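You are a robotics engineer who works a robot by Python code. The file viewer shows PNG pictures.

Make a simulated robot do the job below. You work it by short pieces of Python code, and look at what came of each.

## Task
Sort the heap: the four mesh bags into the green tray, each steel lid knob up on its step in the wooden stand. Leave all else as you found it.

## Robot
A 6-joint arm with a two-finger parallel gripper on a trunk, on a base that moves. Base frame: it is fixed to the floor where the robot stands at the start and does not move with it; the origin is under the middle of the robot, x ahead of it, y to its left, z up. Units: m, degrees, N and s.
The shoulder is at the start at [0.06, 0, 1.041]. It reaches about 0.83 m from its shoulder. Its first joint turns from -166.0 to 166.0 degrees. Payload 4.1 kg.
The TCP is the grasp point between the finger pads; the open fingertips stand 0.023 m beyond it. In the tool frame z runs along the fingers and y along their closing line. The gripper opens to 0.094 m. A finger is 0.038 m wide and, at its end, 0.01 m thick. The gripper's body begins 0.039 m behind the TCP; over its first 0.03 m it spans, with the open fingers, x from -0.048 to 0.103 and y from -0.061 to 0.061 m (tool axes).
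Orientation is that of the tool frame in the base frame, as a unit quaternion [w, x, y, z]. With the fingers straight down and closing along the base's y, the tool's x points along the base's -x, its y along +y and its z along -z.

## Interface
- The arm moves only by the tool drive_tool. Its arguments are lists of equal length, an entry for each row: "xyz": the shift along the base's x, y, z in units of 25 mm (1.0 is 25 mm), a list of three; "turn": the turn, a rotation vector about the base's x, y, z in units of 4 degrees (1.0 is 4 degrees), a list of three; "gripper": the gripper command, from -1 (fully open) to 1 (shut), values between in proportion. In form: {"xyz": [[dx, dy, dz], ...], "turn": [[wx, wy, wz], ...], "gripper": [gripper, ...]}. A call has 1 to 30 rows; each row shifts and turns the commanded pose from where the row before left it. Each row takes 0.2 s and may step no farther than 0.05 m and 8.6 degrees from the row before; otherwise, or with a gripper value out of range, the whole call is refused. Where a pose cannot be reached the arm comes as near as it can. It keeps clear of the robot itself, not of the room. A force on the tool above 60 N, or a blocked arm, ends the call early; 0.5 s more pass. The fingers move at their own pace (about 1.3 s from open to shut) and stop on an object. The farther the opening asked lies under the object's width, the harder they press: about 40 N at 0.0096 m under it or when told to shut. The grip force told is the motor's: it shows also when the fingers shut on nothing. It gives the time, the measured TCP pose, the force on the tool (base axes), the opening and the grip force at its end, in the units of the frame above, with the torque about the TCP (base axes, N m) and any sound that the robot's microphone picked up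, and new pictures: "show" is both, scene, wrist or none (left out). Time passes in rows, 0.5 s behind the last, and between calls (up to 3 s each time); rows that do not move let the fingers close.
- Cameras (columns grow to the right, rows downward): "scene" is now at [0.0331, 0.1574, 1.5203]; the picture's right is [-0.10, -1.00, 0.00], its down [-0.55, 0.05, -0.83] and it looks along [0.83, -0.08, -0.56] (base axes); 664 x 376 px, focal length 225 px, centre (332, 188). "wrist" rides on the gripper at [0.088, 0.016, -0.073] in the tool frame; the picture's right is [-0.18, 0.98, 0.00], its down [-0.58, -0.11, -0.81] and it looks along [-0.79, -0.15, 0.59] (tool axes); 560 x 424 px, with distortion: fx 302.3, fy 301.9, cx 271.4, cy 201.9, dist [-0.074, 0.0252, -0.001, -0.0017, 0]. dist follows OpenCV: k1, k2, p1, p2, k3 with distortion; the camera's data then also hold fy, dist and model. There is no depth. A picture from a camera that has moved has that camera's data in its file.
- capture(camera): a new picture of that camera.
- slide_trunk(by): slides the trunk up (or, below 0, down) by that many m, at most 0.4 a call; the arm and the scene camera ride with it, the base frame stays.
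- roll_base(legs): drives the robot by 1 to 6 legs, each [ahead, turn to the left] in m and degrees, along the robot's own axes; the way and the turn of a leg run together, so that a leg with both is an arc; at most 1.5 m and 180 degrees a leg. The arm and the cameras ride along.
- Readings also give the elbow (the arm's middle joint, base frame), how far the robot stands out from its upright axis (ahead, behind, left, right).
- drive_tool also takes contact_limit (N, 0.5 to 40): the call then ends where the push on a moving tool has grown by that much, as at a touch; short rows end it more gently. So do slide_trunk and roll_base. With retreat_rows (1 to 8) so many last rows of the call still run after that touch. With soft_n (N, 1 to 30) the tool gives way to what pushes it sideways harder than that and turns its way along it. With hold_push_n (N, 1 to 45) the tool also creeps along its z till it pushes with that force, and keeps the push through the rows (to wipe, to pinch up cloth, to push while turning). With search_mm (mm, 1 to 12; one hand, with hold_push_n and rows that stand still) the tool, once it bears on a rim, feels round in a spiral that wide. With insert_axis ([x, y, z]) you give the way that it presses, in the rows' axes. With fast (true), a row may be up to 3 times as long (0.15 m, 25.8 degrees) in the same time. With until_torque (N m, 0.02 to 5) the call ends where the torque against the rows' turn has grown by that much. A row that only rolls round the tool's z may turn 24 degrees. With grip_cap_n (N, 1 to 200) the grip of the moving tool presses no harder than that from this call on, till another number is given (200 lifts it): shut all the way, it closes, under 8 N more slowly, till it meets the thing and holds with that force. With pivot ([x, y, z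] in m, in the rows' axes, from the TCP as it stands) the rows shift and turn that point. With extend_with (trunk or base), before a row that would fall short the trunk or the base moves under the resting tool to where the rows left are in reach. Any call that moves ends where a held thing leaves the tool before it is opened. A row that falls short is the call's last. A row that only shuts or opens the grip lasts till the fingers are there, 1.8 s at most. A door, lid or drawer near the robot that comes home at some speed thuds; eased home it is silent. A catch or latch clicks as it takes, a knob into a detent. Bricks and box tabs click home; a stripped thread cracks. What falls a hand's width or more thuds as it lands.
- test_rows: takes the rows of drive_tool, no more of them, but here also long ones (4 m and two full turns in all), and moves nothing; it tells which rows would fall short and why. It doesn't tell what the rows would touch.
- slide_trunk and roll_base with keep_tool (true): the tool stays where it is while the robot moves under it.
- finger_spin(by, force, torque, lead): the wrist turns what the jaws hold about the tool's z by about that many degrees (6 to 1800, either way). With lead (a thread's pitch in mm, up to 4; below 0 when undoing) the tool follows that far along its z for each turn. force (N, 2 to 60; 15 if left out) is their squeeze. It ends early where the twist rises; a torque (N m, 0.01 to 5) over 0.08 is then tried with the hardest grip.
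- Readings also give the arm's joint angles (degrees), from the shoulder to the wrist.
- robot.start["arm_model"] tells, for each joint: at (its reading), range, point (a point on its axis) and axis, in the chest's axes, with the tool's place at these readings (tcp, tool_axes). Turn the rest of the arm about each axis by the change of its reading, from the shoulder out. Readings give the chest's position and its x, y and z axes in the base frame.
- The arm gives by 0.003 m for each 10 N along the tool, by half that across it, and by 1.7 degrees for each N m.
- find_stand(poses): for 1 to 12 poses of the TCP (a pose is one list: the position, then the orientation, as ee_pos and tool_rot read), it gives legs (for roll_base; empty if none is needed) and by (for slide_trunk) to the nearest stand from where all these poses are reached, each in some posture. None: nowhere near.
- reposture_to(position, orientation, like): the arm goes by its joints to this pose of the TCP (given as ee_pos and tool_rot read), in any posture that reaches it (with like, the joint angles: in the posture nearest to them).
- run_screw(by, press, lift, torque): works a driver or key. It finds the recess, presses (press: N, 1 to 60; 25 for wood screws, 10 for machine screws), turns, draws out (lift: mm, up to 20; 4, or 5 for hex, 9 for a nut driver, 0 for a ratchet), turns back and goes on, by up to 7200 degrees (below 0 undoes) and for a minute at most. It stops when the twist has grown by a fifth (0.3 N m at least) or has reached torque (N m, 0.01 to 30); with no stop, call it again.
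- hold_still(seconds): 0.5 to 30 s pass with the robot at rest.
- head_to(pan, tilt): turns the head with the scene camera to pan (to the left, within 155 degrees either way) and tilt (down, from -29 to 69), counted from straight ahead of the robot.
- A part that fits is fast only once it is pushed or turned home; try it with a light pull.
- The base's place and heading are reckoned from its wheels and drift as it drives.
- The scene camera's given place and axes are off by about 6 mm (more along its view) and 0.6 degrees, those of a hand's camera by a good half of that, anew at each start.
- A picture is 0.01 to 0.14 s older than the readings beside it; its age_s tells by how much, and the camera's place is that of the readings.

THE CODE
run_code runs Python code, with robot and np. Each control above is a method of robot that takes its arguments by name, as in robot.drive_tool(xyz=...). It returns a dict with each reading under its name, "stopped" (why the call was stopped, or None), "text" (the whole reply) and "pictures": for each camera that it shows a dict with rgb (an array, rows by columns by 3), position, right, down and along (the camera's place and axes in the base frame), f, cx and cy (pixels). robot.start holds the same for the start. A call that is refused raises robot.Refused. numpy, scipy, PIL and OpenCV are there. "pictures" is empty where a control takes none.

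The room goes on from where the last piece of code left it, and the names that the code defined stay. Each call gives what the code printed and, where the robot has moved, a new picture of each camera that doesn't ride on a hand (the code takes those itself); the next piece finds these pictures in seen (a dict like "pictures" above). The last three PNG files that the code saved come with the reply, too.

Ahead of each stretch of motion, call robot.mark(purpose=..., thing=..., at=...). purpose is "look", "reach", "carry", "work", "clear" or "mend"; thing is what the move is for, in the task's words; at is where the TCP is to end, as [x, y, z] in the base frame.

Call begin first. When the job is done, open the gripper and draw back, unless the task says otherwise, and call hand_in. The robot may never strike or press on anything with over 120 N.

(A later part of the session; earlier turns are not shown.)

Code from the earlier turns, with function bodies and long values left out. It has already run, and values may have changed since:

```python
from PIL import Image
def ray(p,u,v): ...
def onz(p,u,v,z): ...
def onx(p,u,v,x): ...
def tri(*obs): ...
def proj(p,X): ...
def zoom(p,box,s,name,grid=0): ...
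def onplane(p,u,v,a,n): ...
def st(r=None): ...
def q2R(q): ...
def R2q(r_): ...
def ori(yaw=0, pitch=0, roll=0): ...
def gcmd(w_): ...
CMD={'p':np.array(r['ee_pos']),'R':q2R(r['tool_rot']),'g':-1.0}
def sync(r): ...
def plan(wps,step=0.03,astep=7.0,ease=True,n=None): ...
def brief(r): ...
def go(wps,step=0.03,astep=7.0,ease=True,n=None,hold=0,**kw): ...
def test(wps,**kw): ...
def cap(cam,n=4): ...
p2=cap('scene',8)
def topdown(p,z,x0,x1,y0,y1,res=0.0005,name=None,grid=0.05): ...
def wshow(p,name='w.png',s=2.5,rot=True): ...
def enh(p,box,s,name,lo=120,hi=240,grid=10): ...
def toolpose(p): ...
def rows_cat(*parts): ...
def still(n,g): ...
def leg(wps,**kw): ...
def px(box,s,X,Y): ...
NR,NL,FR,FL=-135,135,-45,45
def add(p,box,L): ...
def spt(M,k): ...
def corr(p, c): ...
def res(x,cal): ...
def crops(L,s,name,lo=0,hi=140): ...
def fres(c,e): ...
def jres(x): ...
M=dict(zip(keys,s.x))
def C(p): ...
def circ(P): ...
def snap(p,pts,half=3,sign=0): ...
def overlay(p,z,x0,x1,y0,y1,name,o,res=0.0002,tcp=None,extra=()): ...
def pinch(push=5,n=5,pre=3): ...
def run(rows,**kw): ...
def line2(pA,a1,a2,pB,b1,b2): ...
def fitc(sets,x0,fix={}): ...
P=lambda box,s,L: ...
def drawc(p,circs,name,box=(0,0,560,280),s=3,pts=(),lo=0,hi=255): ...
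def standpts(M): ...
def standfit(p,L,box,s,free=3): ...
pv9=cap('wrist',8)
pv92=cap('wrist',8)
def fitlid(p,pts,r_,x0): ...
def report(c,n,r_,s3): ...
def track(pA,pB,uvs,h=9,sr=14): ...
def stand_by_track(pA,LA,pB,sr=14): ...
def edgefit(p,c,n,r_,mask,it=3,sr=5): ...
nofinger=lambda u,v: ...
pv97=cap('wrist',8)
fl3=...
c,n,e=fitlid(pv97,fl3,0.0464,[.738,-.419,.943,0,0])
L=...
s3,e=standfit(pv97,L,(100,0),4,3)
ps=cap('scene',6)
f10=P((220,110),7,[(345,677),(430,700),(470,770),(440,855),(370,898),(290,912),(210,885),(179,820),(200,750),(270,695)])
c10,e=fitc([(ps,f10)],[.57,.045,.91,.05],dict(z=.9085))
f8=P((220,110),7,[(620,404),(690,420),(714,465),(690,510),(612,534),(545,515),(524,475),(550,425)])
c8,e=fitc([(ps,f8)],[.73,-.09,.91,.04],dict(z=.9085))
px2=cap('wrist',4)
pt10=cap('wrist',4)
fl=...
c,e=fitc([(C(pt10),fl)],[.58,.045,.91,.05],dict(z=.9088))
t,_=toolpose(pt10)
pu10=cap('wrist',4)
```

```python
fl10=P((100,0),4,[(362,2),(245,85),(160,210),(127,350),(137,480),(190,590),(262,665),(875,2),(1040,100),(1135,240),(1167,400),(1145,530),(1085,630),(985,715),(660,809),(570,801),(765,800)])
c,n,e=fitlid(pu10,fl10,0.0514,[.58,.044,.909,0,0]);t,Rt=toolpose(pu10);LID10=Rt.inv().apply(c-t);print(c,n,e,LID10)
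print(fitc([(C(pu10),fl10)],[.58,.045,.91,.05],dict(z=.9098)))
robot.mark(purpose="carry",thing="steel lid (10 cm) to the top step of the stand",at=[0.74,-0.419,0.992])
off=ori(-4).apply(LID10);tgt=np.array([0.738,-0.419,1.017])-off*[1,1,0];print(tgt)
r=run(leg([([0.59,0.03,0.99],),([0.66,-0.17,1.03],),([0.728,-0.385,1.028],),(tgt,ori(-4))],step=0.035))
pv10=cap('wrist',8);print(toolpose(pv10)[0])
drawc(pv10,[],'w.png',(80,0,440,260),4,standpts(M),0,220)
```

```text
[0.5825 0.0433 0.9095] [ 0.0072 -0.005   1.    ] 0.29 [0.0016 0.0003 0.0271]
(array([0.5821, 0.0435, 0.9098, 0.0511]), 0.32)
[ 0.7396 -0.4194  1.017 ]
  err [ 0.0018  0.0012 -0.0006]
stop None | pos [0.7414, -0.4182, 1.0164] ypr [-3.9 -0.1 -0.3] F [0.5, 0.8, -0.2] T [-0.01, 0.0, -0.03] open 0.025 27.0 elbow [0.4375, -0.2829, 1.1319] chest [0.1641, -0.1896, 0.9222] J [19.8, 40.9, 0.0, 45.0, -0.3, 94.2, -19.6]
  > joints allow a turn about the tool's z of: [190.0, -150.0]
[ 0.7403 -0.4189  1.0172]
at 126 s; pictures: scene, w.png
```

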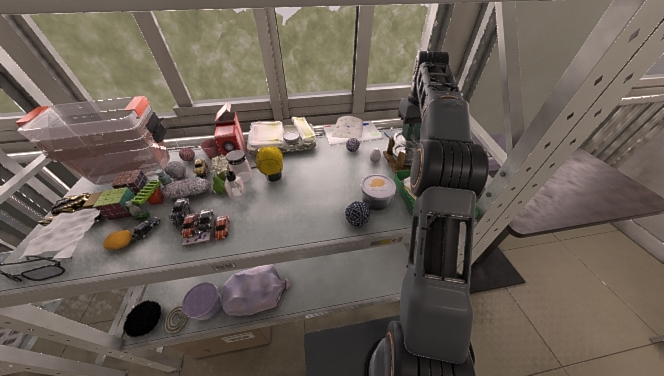

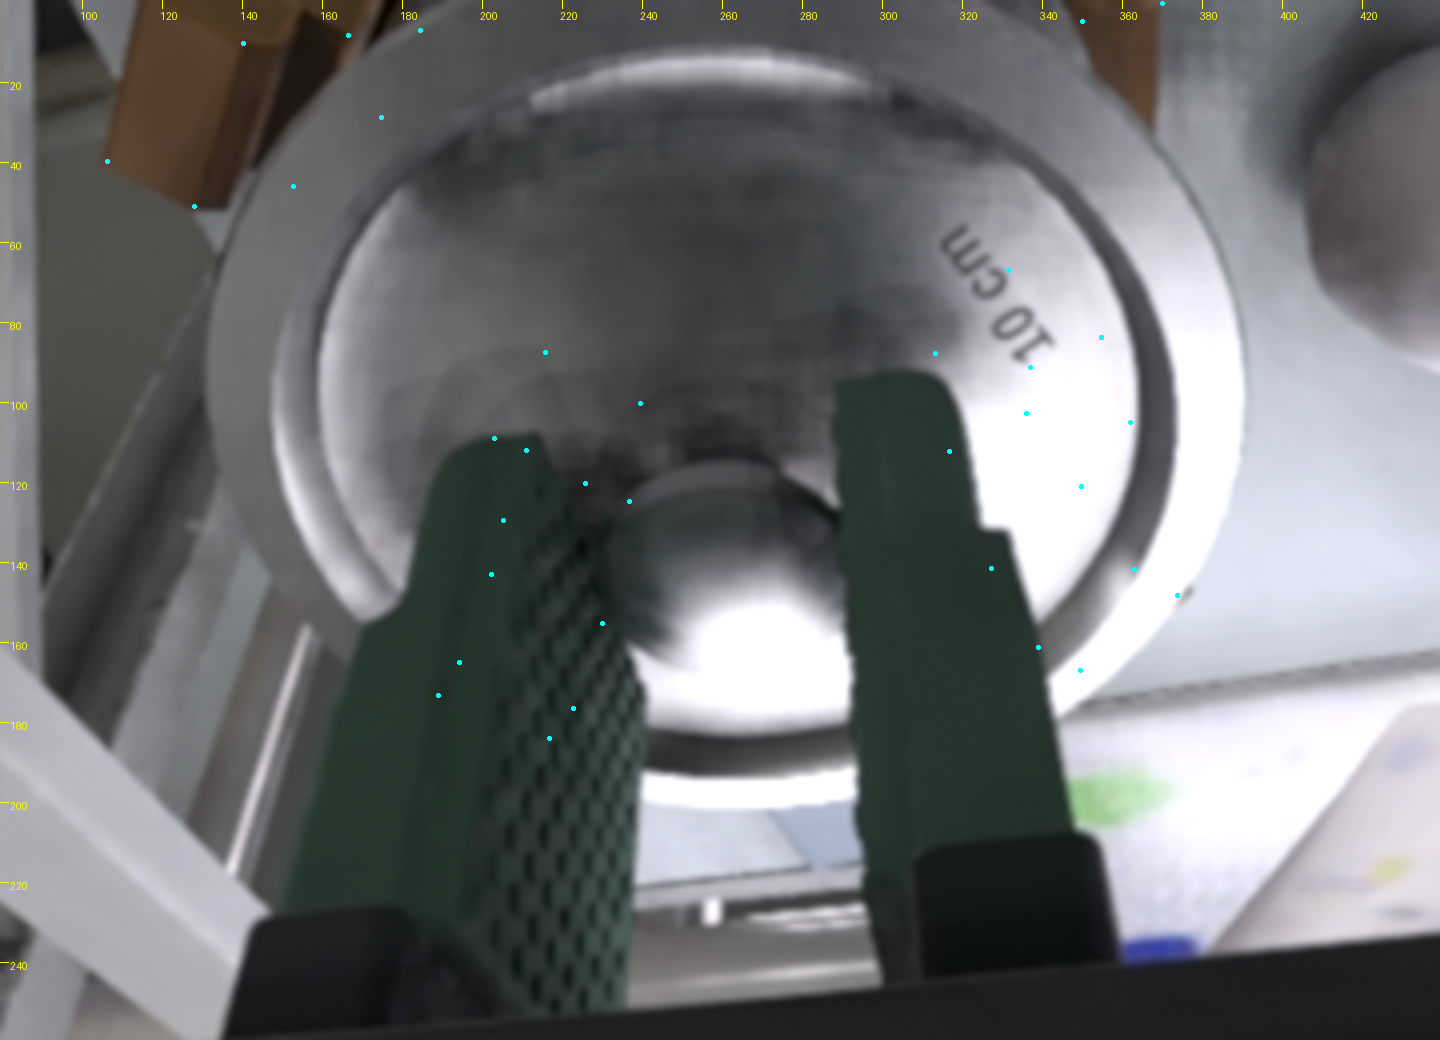

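```python
L=[((NR,'Ro',1,'z3'),(102,165)),((NR,'r4',-1,'z3'),(241,45)),((NR,'r4',1,'z3'),(191,209)),((FL,'Ro',1,'z3'),(1194,594))]
print(standfit(pv10,L,(80,0),4,2));s3,e=standfit(pv10,L,(80,0),4,3);print(s3,e)
t,Rt=toolpose(pv10);lid=t+Rt.apply(LID10);print('lid',lid,'lid-stand',lid-s3)
# the same four corners in the earlier picture, to see the bias of using only these
L9=[((NR,'Ro',1,'z3'),(146,215)),((NR,'r4',-1,'z3'),(283,103)),((NR,'r4',1,'z3'),(232,260)),((FL,'Ro',1,'z3'),(1189,625))]
print(standfit(pv9,L9,(80,0),4,3),'full: 0.7377 -0.4201 0.0016')
L92=[((NR,'Ro',1,'z3'),(89,311)),((NR,'r4',-1,'z3'),(240,187)),((NR,'r4',1,'z3'),(195,359)),((FL,'Ro',1,'z3'),(1303,745))]
print(standfit(pv92,L92,(60,0),4,3),'full: 0.7391 -0.4185 0.002')
```

```text
(array([ 0.7382, -0.4189,  0.    ]), 1.63)
[ 0.7374 -0.4179  0.0024] 0.91
lid [ 0.7386 -0.4186  0.9901] lid-stand [ 0.0012 -0.0007  0.9877]
(array([ 0.7376, -0.4199,  0.0018]), 0.26) full: 0.7377 -0.4201 0.0016
(array([ 0.7388, -0.4185,  0.002 ]), 0.35) full: 0.7391 -0.4185 0.002
at 126 s; pictures: none, as the robot has not moved
```

```python
r=run(leg([(CMD['p']+[-0.002,0.0005,-0.0095],)],n=2,ease=False),contact_limit=4)
pv102=cap('wrist',8);print(toolpose(pv102)[0])
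drawc(pv102,[],'w.png',(60,0,460,260),4,standpts(M),0,220)
```

```text
err [-0.0002  0.0007 -0.0002]
stop None | pos [0.7383, -0.4176, 1.007] ypr [-3.9 -0.1 -0.3] F [-0.3, 1.0, 0.1] T [0.04, -0.01, 0.0] open 0.025 27.1 elbow [0.4313, -0.2831, 1.1395] chest [0.1642, -0.1897, 0.9222] J [19.8, 39.6, 0.0, 48.9, -0.3, 91.6, -19.6]
  > joints allow a turn about the tool's z of: [190.0, -150.0]
[ 0.7379 -0.4185  1.0085]
at 127 s; pictures: scene, w.png
```

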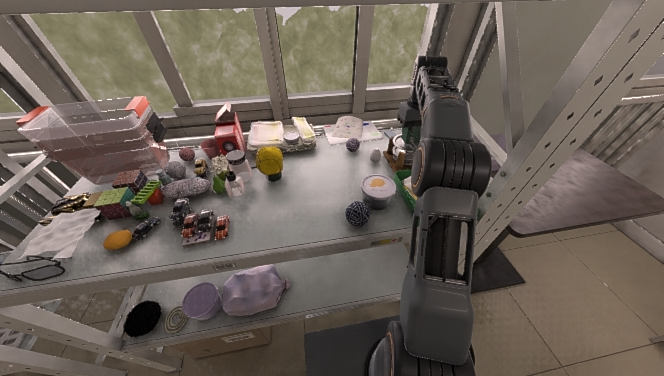

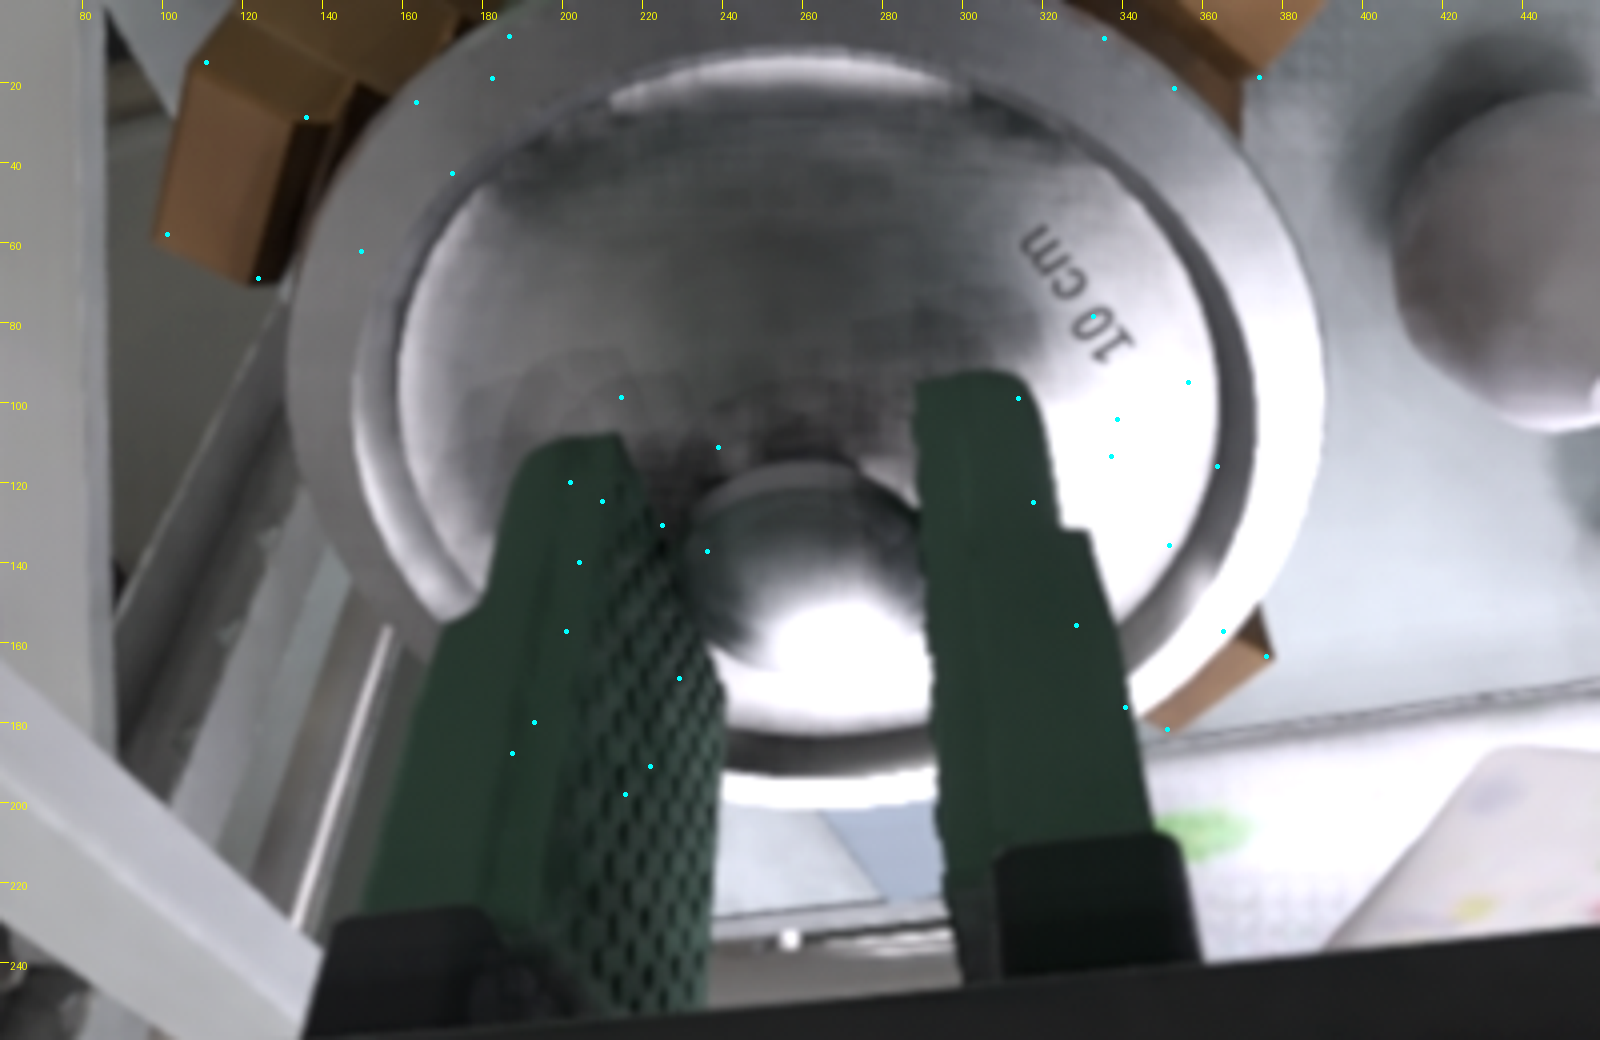

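```python
L=[((NR,'Ro',-1,'z3'),(191,68)),((NR,'Ro',1,'z3'),(150,241)),((NR,'r4',-1,'z3'),(294,123)),((NR,'r4',1,'z3'),(246,286)),((FL,'Ro',1,'z3'),(1277,658)),((FL,'Ro',-1,'z3'),(1176,733)),((NL,'r4',-1,'z3'),(1262,76))]
print(standfit(pv102,L,(60,0),4,2));s3,e=standfit(pv102,L,(60,0),4,3);print(s3,e)
t,Rt=toolpose(pv102);lid=t+Rt.apply(LID10);print('lid',lid,'lid-stand',lid-s3)
```

```text
(array([ 0.7381, -0.4196,  0.    ]), 2.02)
[ 0.7374 -0.419   0.0022] 1.0
lid [ 0.7362 -0.4182  0.9814] lid-stand [-0.0011  0.0008  0.9791]
at 127 s; pictures: none, as the robot has not moved
```

```python
p_=CMD['p'].copy()
a=leg([(p_+[0.0007,-0.0007,-0.0005],)],n=1,ease=False);b=leg([(p_+[0.0007,-0.0007,-0.005],)],n=2,ease=False);c_=leg([(p_+[0.0007,-0.0007,-0.018],)],n=4,ease=False)
r=run(rows_cat(a,b,c_),contact_limit=3.5)
pv103=cap('wrist',8);print(toolpose(pv103)[0])
zoom(pv103,(60,0,460,260),4,'w.png',20)
```

```text
err [0.0012 0.0005 0.0054]
stop stopped in row 7: the force on the tool changed by as much as was asked; the commanded pose now lies on the row's line, as far along as the tool got | pos [0.7403, -0.4182, 0.9945] ypr [-3.9  0.  -0.3] F [0.2, 0.0, 2.0] T [-0.02, -0.04, -0.04] open 0.025 27.3 elbow [0.4279, -0.2831, 1.1434] chest [0.1641, -0.1897, 0.9222] J [19.8, 38.9, 0.0, 52.3, -0.3, 88.8, -19.6]
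  > joints allow a turn about the tool's z of: [190.0, -150.0]
  > stopped in row 7: the force on the tool changed by as much as was asked; the commanded pose now lies on the row's line, as far along as the tool got
[ 0.7379 -0.4177  0.9936]
at 129 s; pictures: scene, w.png
```

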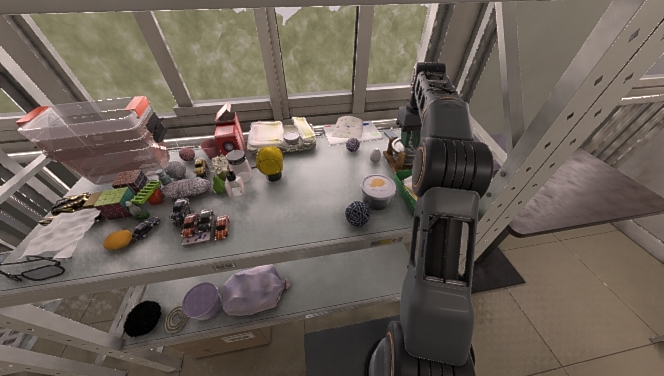

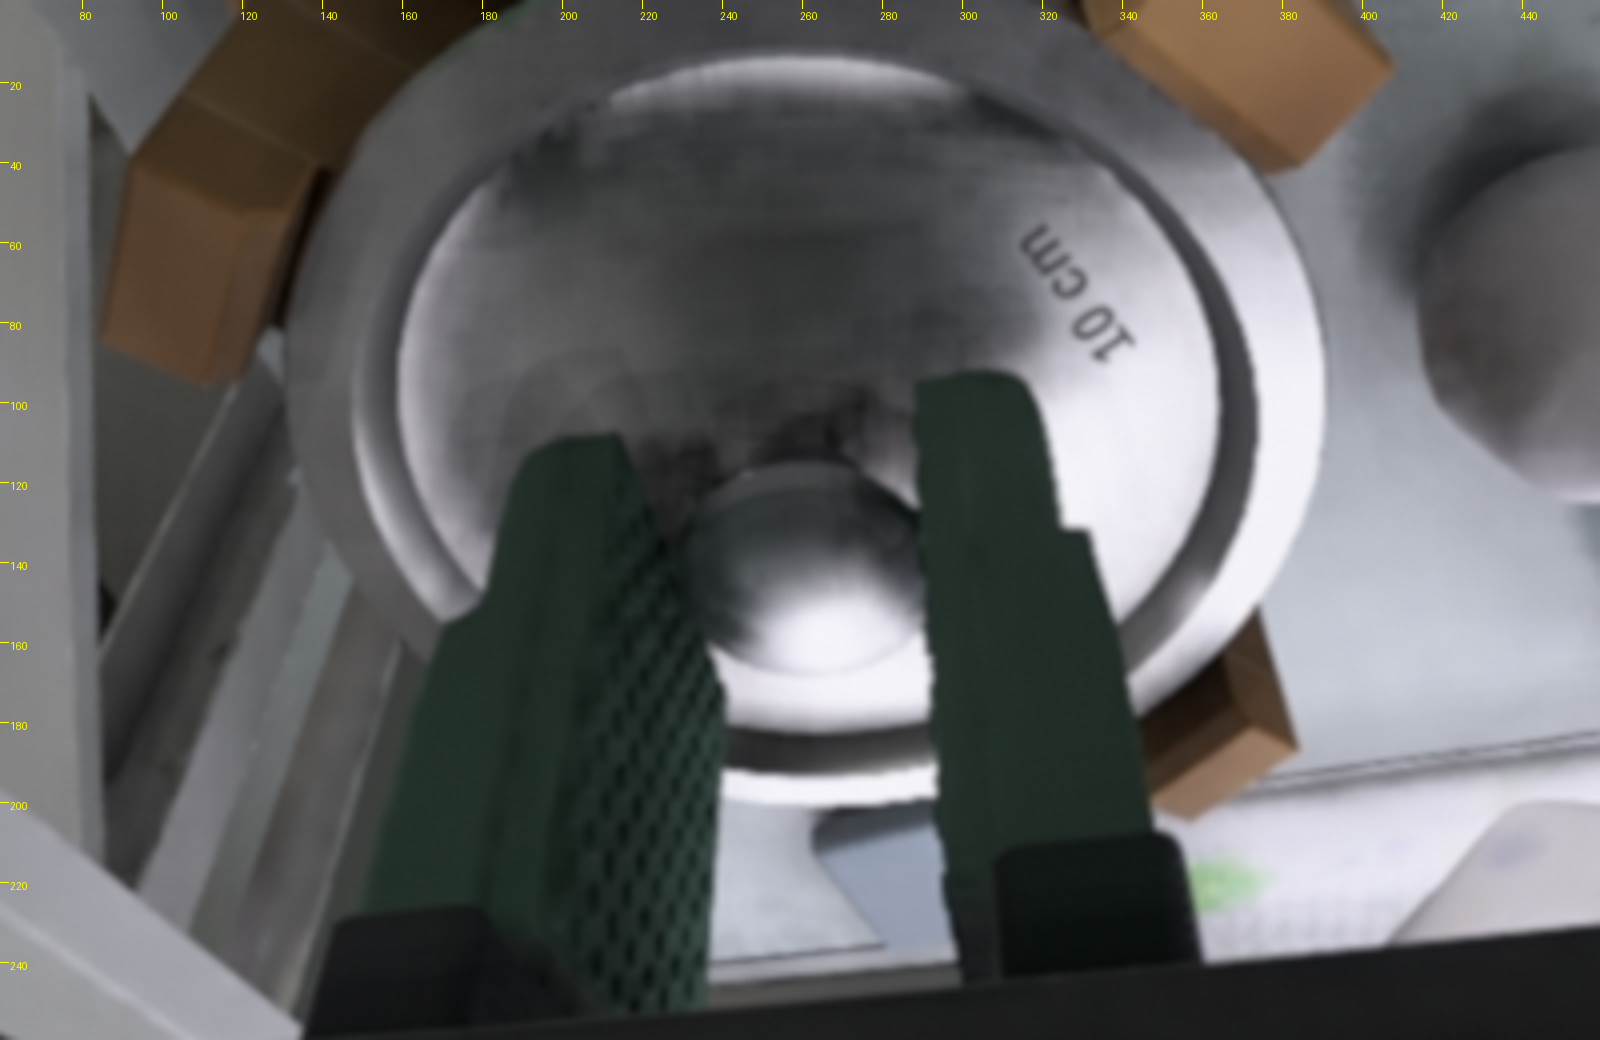

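```python
L=[((NR,'Ro',-1,'z3'),(133,162)),((NR,'Ro',1,'z3'),(101,341)),((NR,'r4',-1,'z3'),(243,212)),((NR,'r4',1,'z3'),(203,387)),((FL,'Ro',1,'z3'),(1299,747)),((FL,'Ro',-1,'z3'),(1192,821)),((FL,'r4',1,'z3'),(1253,724)),((NL,'r4',-1,'z3'),(1298,166)),((NL,'Ro',-1,'z3'),(1396,68))]
s3,e=standfit(pv103,L,(60,0),4,3);print(s3,e)
f=P((60,0),4,[(520,2),(400,85),(315,210),(284,350),(294,480),(348,590),(422,665),(1040,2),(1292,240),(1328,400),(1305,530),(1245,627),(1145,712),(820,806),(730,798),(925,798)])
c,n,e=fitlid(pv103,f,0.0514,[.738,-.419,.966,0,0]);print(e);report(c,n,.0514,s3)
```

```text
[ 0.7382 -0.4183  0.0012] 1.29
0.31
centre-stand [-0.002   0.0007] z 0.9654881838352919 tilt 0.9815829327435287 [ 0.0147 -0.0089  0.9999]
NR radial 0.0525 z 0.9657
NL radial 0.0533 z 0.9663
FR radial 0.0495 z 0.9646
FL radial 0.0503 z 0.9652
at 129 s; pictures: none, as the robot has not moved
```

```python
r=run(leg([(CMD['p']+[0.0018,-0.0005,0.0003],)],n=1,ease=False),contact_limit=3.5)
pv104=cap('wrist',8)
LA=[(k,px((60,0),4,*xy)) for k,xy in L]
s3,e,LB=stand_by_track(pv103,LA,pv104,sr=8);print(s3,e,len(LB))
c,n,e=fitlid(pv104,f,0.0514,[.738,-.419,.966,0,0]);report(c,n,.0514,s3)
zoom(pv104,(60,0,460,260),4,'w.png',20)
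```

```text
err [-0.0025  0.0007 -0.0003]
stop None | pos [0.7396, -0.418, 0.9945] ypr [-3.9 -0.1 -0.3] F [-1.3, -0.3, 2.1] T [-0.03, -0.01, -0.04] open 0.025 27.7 elbow [0.431, -0.2849, 1.1395] chest [0.164, -0.1896, 0.9222] J [19.8, 39.5, 0.0, 51.3, -0.4, 89.2, -19.5]
  > joints allow a turn about the tool's z of: [190.0, -150.0]
[ 0.7385 -0.4185  0.0015] 1.37 8
centre-stand [-0.0005  0.0003] z 0.965899962647378 tilt 0.9820442528615181 [ 0.0158 -0.0066  0.9999]
NR radial 0.0516 z 0.9663
NL radial 0.0519 z 0.9667
FR radial 0.0509 z 0.9651
FL radial 0.0512 z 0.9655
at 130 s; pictures: scene, w.png
```

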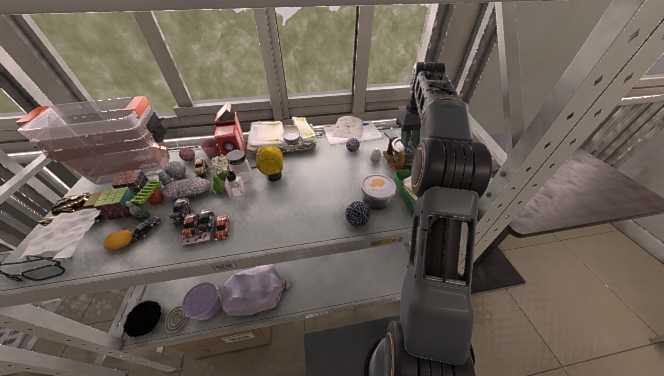

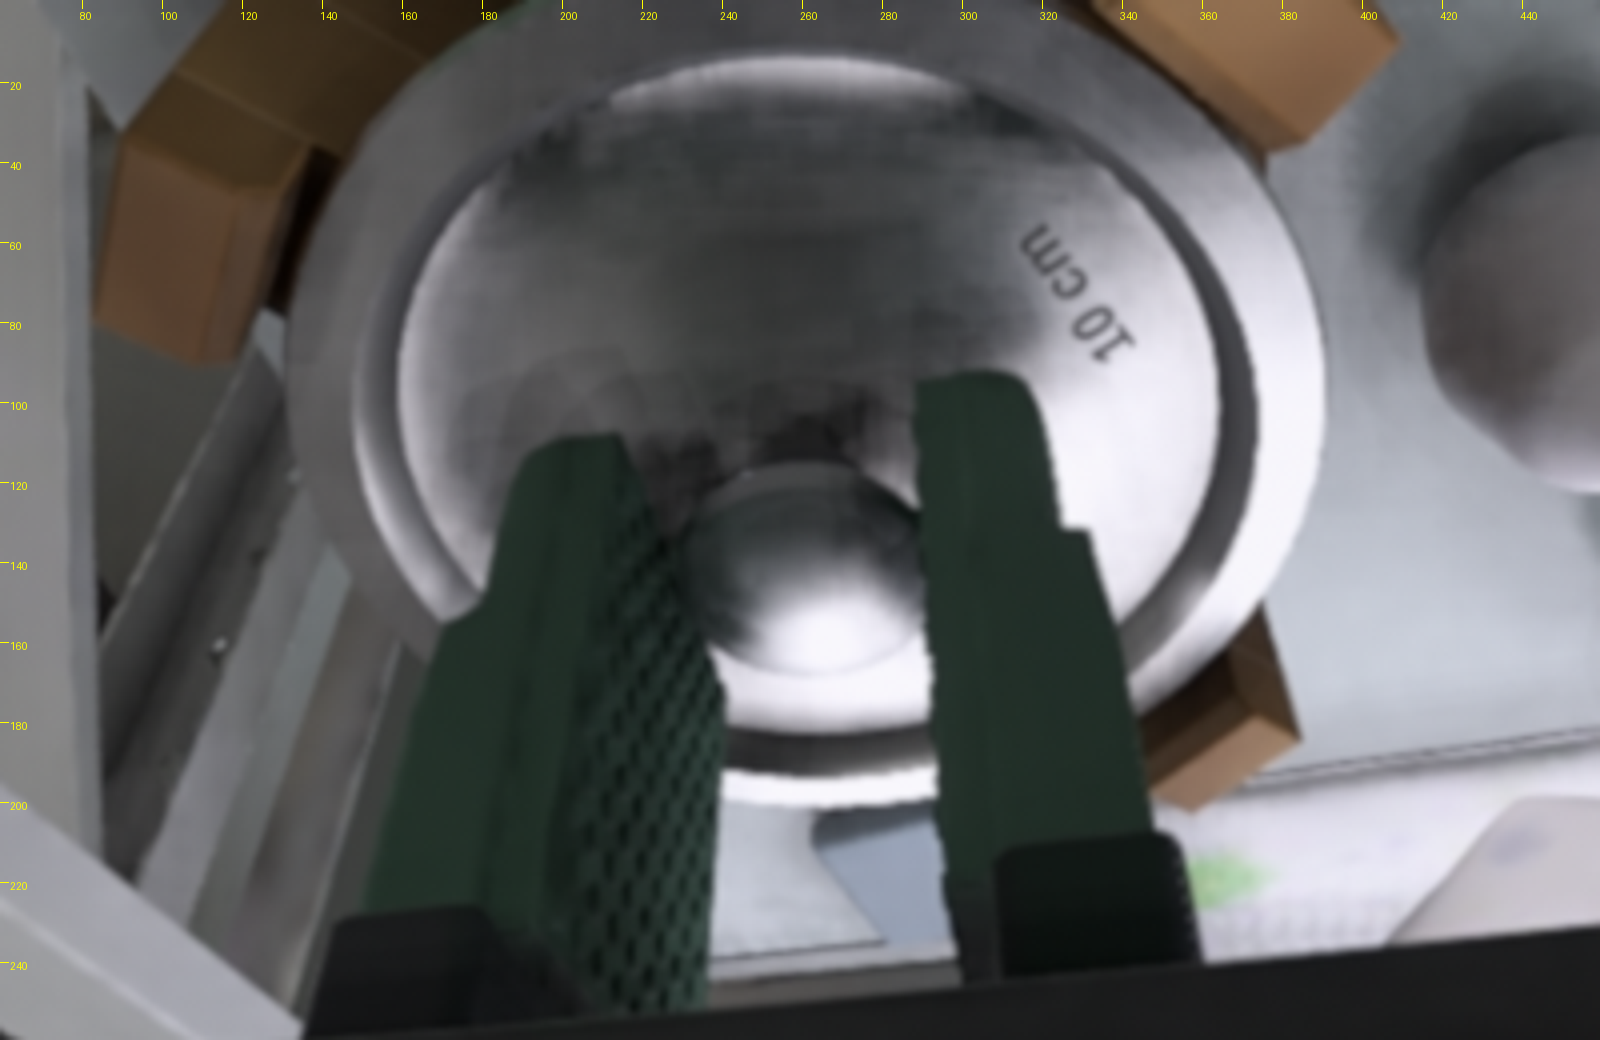

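```python
robot.mark(purpose="clear",thing="steel lid (10 cm) in the stand",at=[0.42,-0.33,1.065])
CMD['g']=gcmd(0.045)
r=run(rows_cat(still(3,CMD['g']),leg([(CMD['p']+[-0.001,0,0.026],),([0.705,-0.41,1.04],None,gcmd(0.07)),([0.645,-0.395,1.045],None,-1.0)],step=0.025,ease=False)))
pz=cap('wrist',8);drawc(pz,[(0.738,-0.419,0.966,0.0514)],'a.png',(130,0,410,260),4,(),0,240)
```

```text
err [-0.0021  0.0008 -0.0028]
stop None | pos [0.6429, -0.3942, 1.0422] ypr [-4.   0.2  0.2] F [0.7, 0.3, -0.4] T [-0.02, 0.03, -0.01] open 0.094 0.0 elbow [0.3371, -0.2438, 1.2118] chest [0.1642, -0.1897, 0.9222] J [22.1, 16.9, 0.0, 77.7, 0.2, 85.1, -21.7]
  > joints allow a turn about the tool's z of: [190.0, -150.0]
at 133 s; pictures: scene, a.png
```

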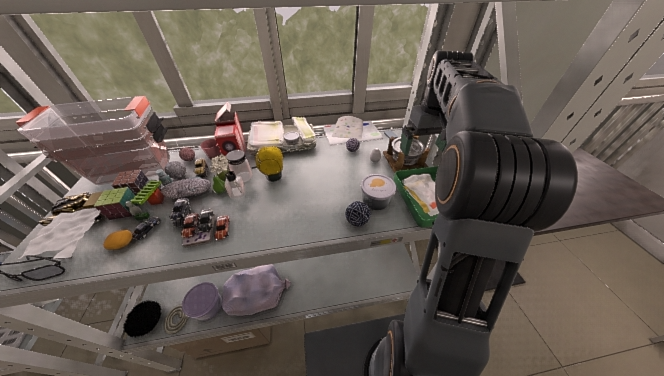

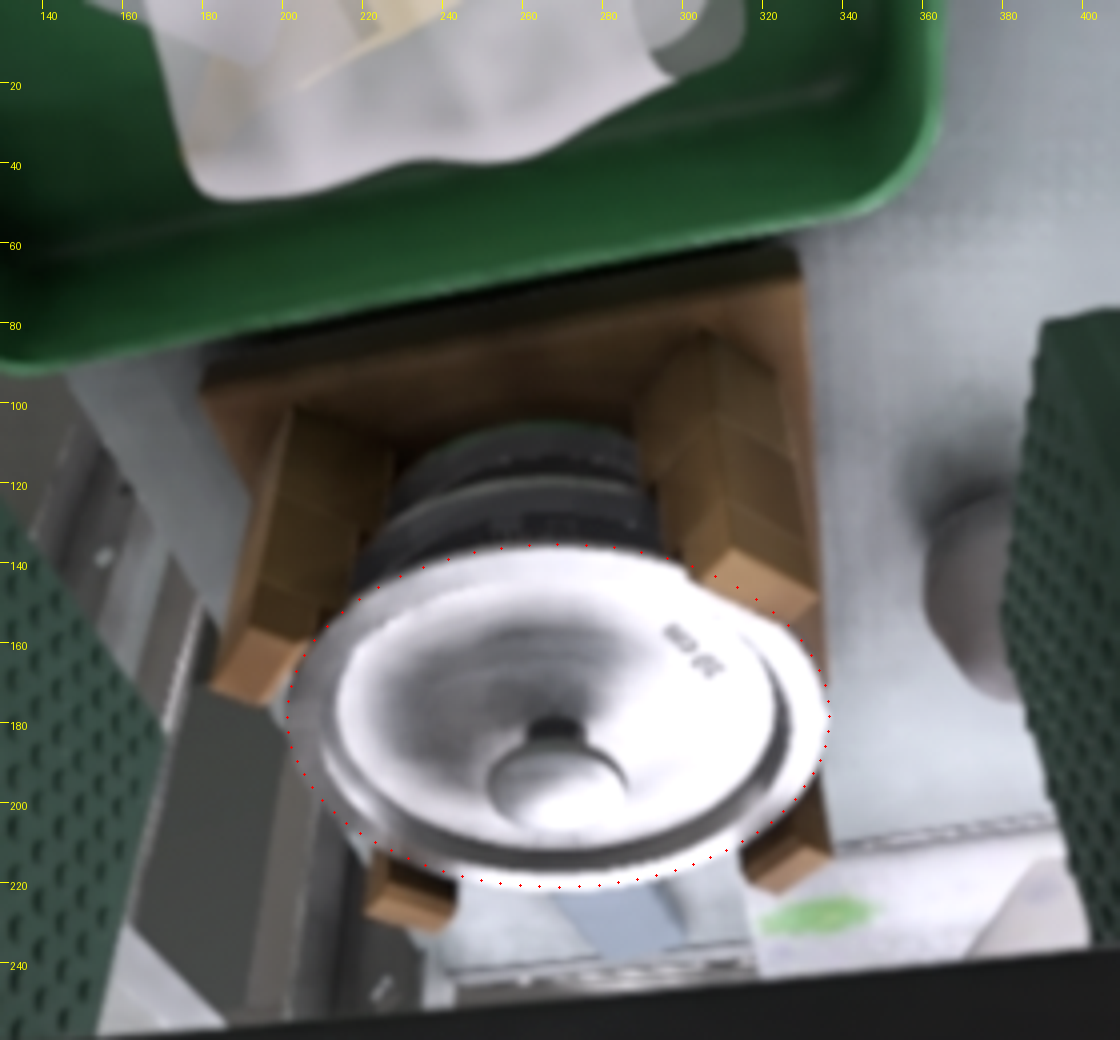

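```python
drawc(pz,[(0.738,-0.419,0.9425,0.0464),(0.738,-0.419,0.920,0.0416)],'c.png',(190,85,340,165),8,(),0,130)
r=run(leg([([0.42,-0.328,1.065],)],step=0.04))
pf2=cap('scene',8);pwf=cap('wrist',4)
box=(150,100,490,270)
A=Image.fromarray(p2['rgb']).crop(box).resize((1360,680),Image.BICUBIC);B=Image.fromarray(pf2['rgb']).crop(box).resize((1360,680),Image.BICUBIC)
Image.fromarray(np.vstack([np.array(A),np.array(B)])).save('a.png')
zoom(pwf,(60,40,380,260),4,'w.png',20)
pts=dict(ball=(357,213),tub=(377,186),egg=(375,155),purple=(352,144),yellow=(269,160),cars=(222,228),bottle=(234,183),trayFL=(420,224),standBL=(386,151))
tr=track(p2,pf2,list(pts.values()),h=7,sr=5)
for (k,uv),t_ in zip(pts.items(),tr): print(k,np.round(t_[:2]-uv,1),round(t_[2],2))
```

```text
err [-0.0015 -0.0027 -0.0005]
stop None | pos [0.4185, -0.3307, 1.0645] ypr [-4.   0.2  0.2] F [-1.5, -0.2, -0.7] T [-0.01, 0.01, 0.04] open 0.094 0.0 elbow [0.1445, -0.1368, 1.2211] chest [0.1642, -0.1897, 0.9222] J [31.4, -25.1, 0.0, 117.4, 0.2, 87.4, -31.0]
  > joints allow a turn about the tool's z of: [200.0, -140.0]
ball [0. 0.] 0.94
tub [0. 0.] 0.99
egg [0.  0.2] 0.98
purple [0. 0.] 0.98
yellow [-0.2  0. ] 0.97
cars [0. 0.] 0.94
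bottle [0. 0.] 0.99
trayFL [0. 0.] 0.99
standBL [-0.4  0.4] 0.88
at 134 s; pictures: scene, c.png, a.png, w.png
```

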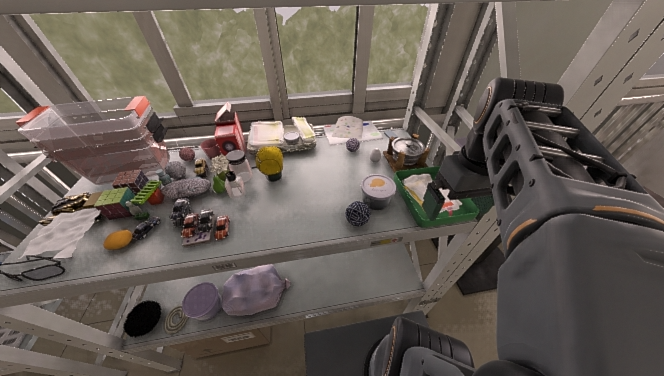

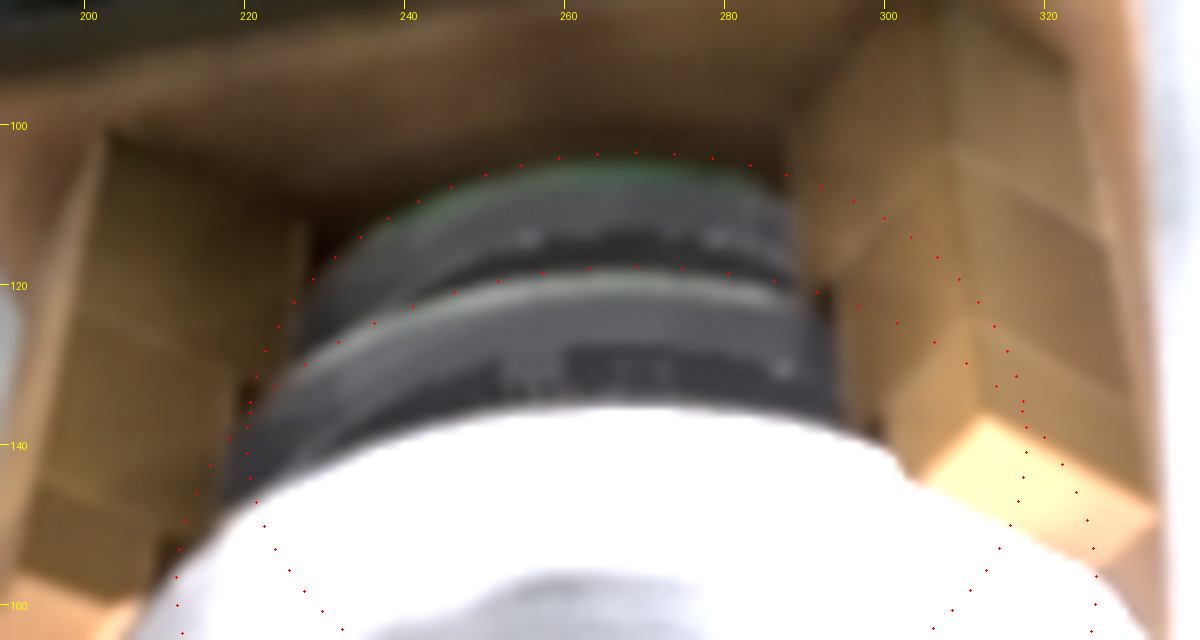

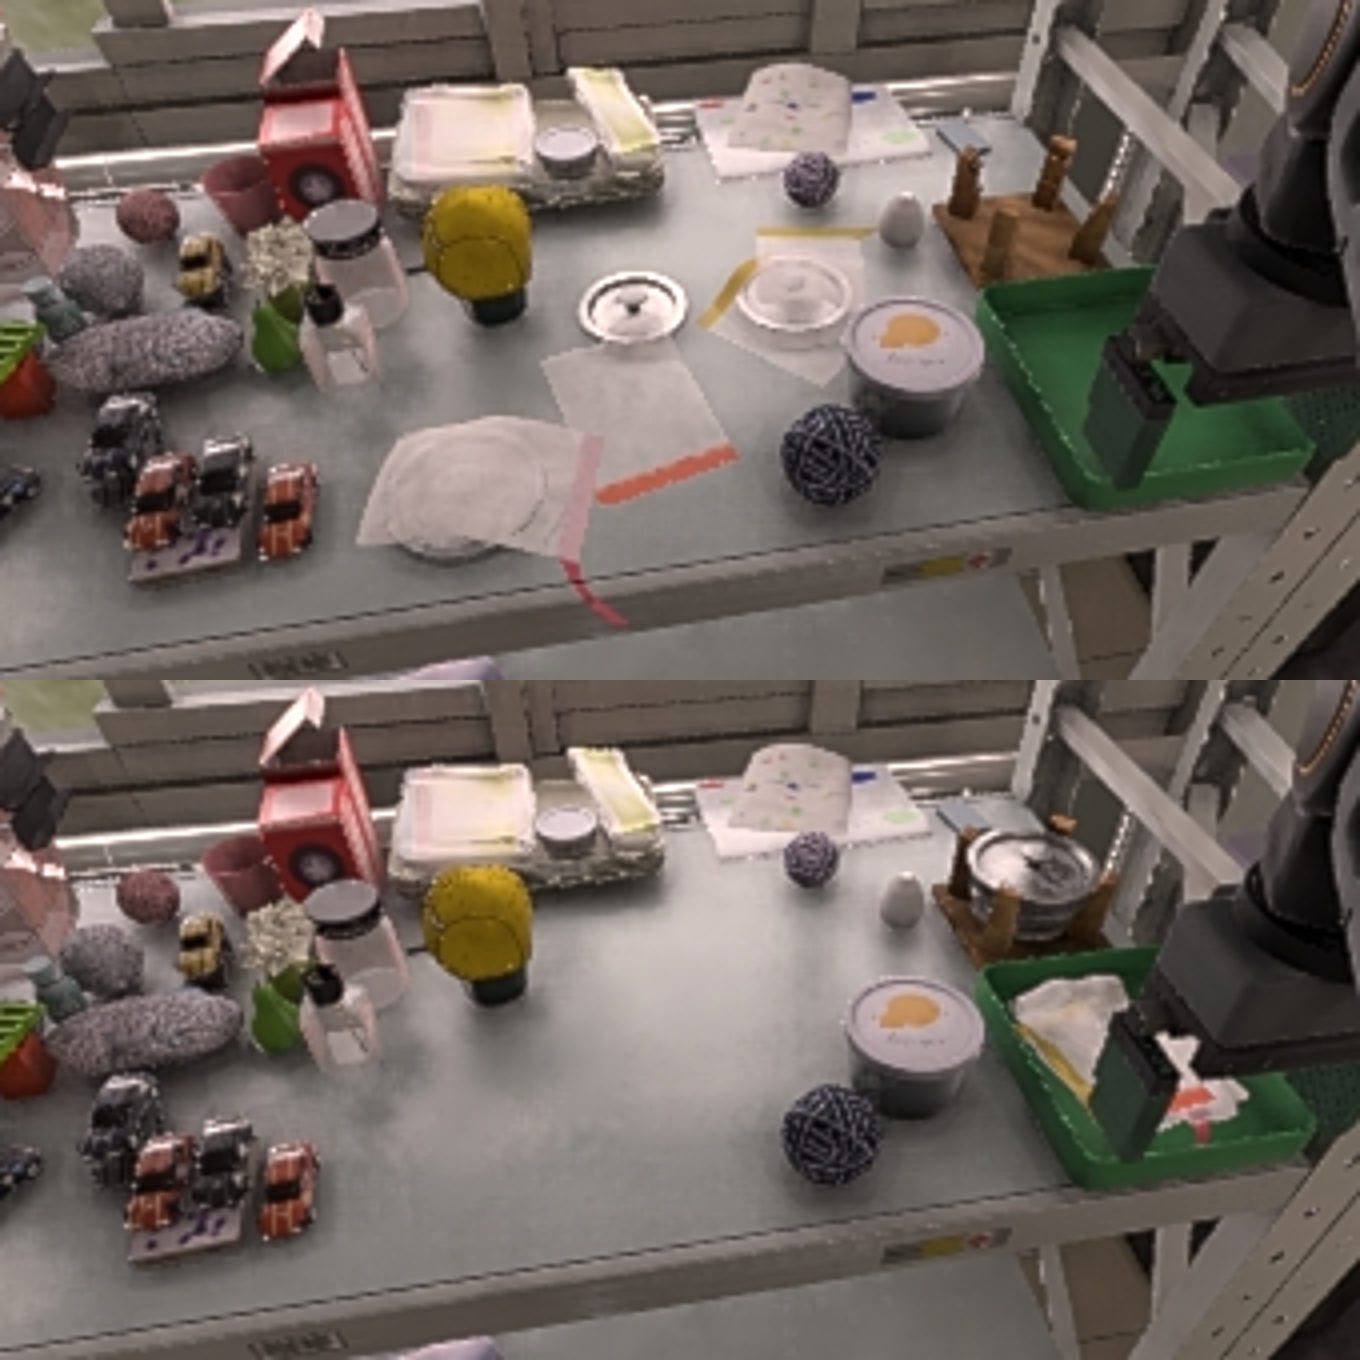

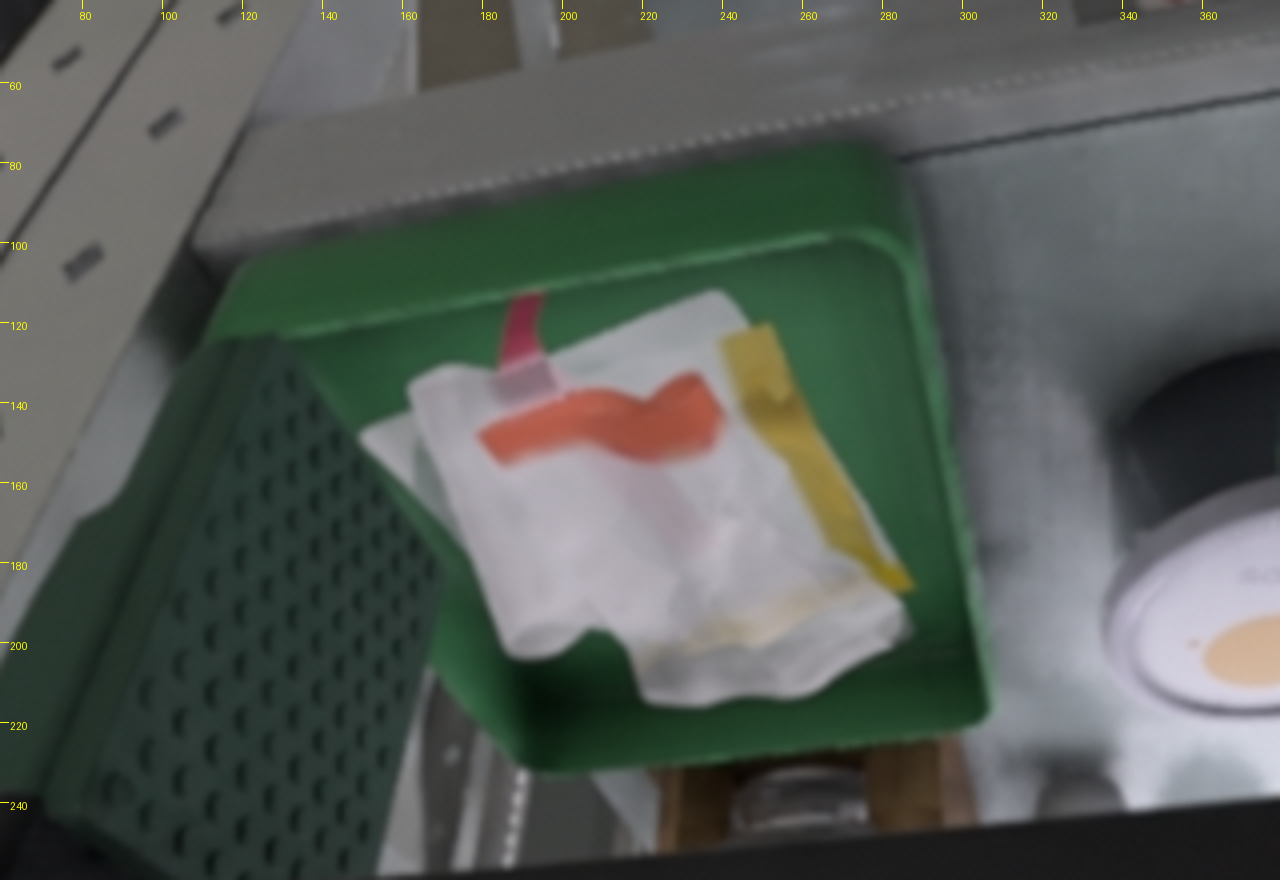

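Request:
hand_in()

```text
Handed in.
```

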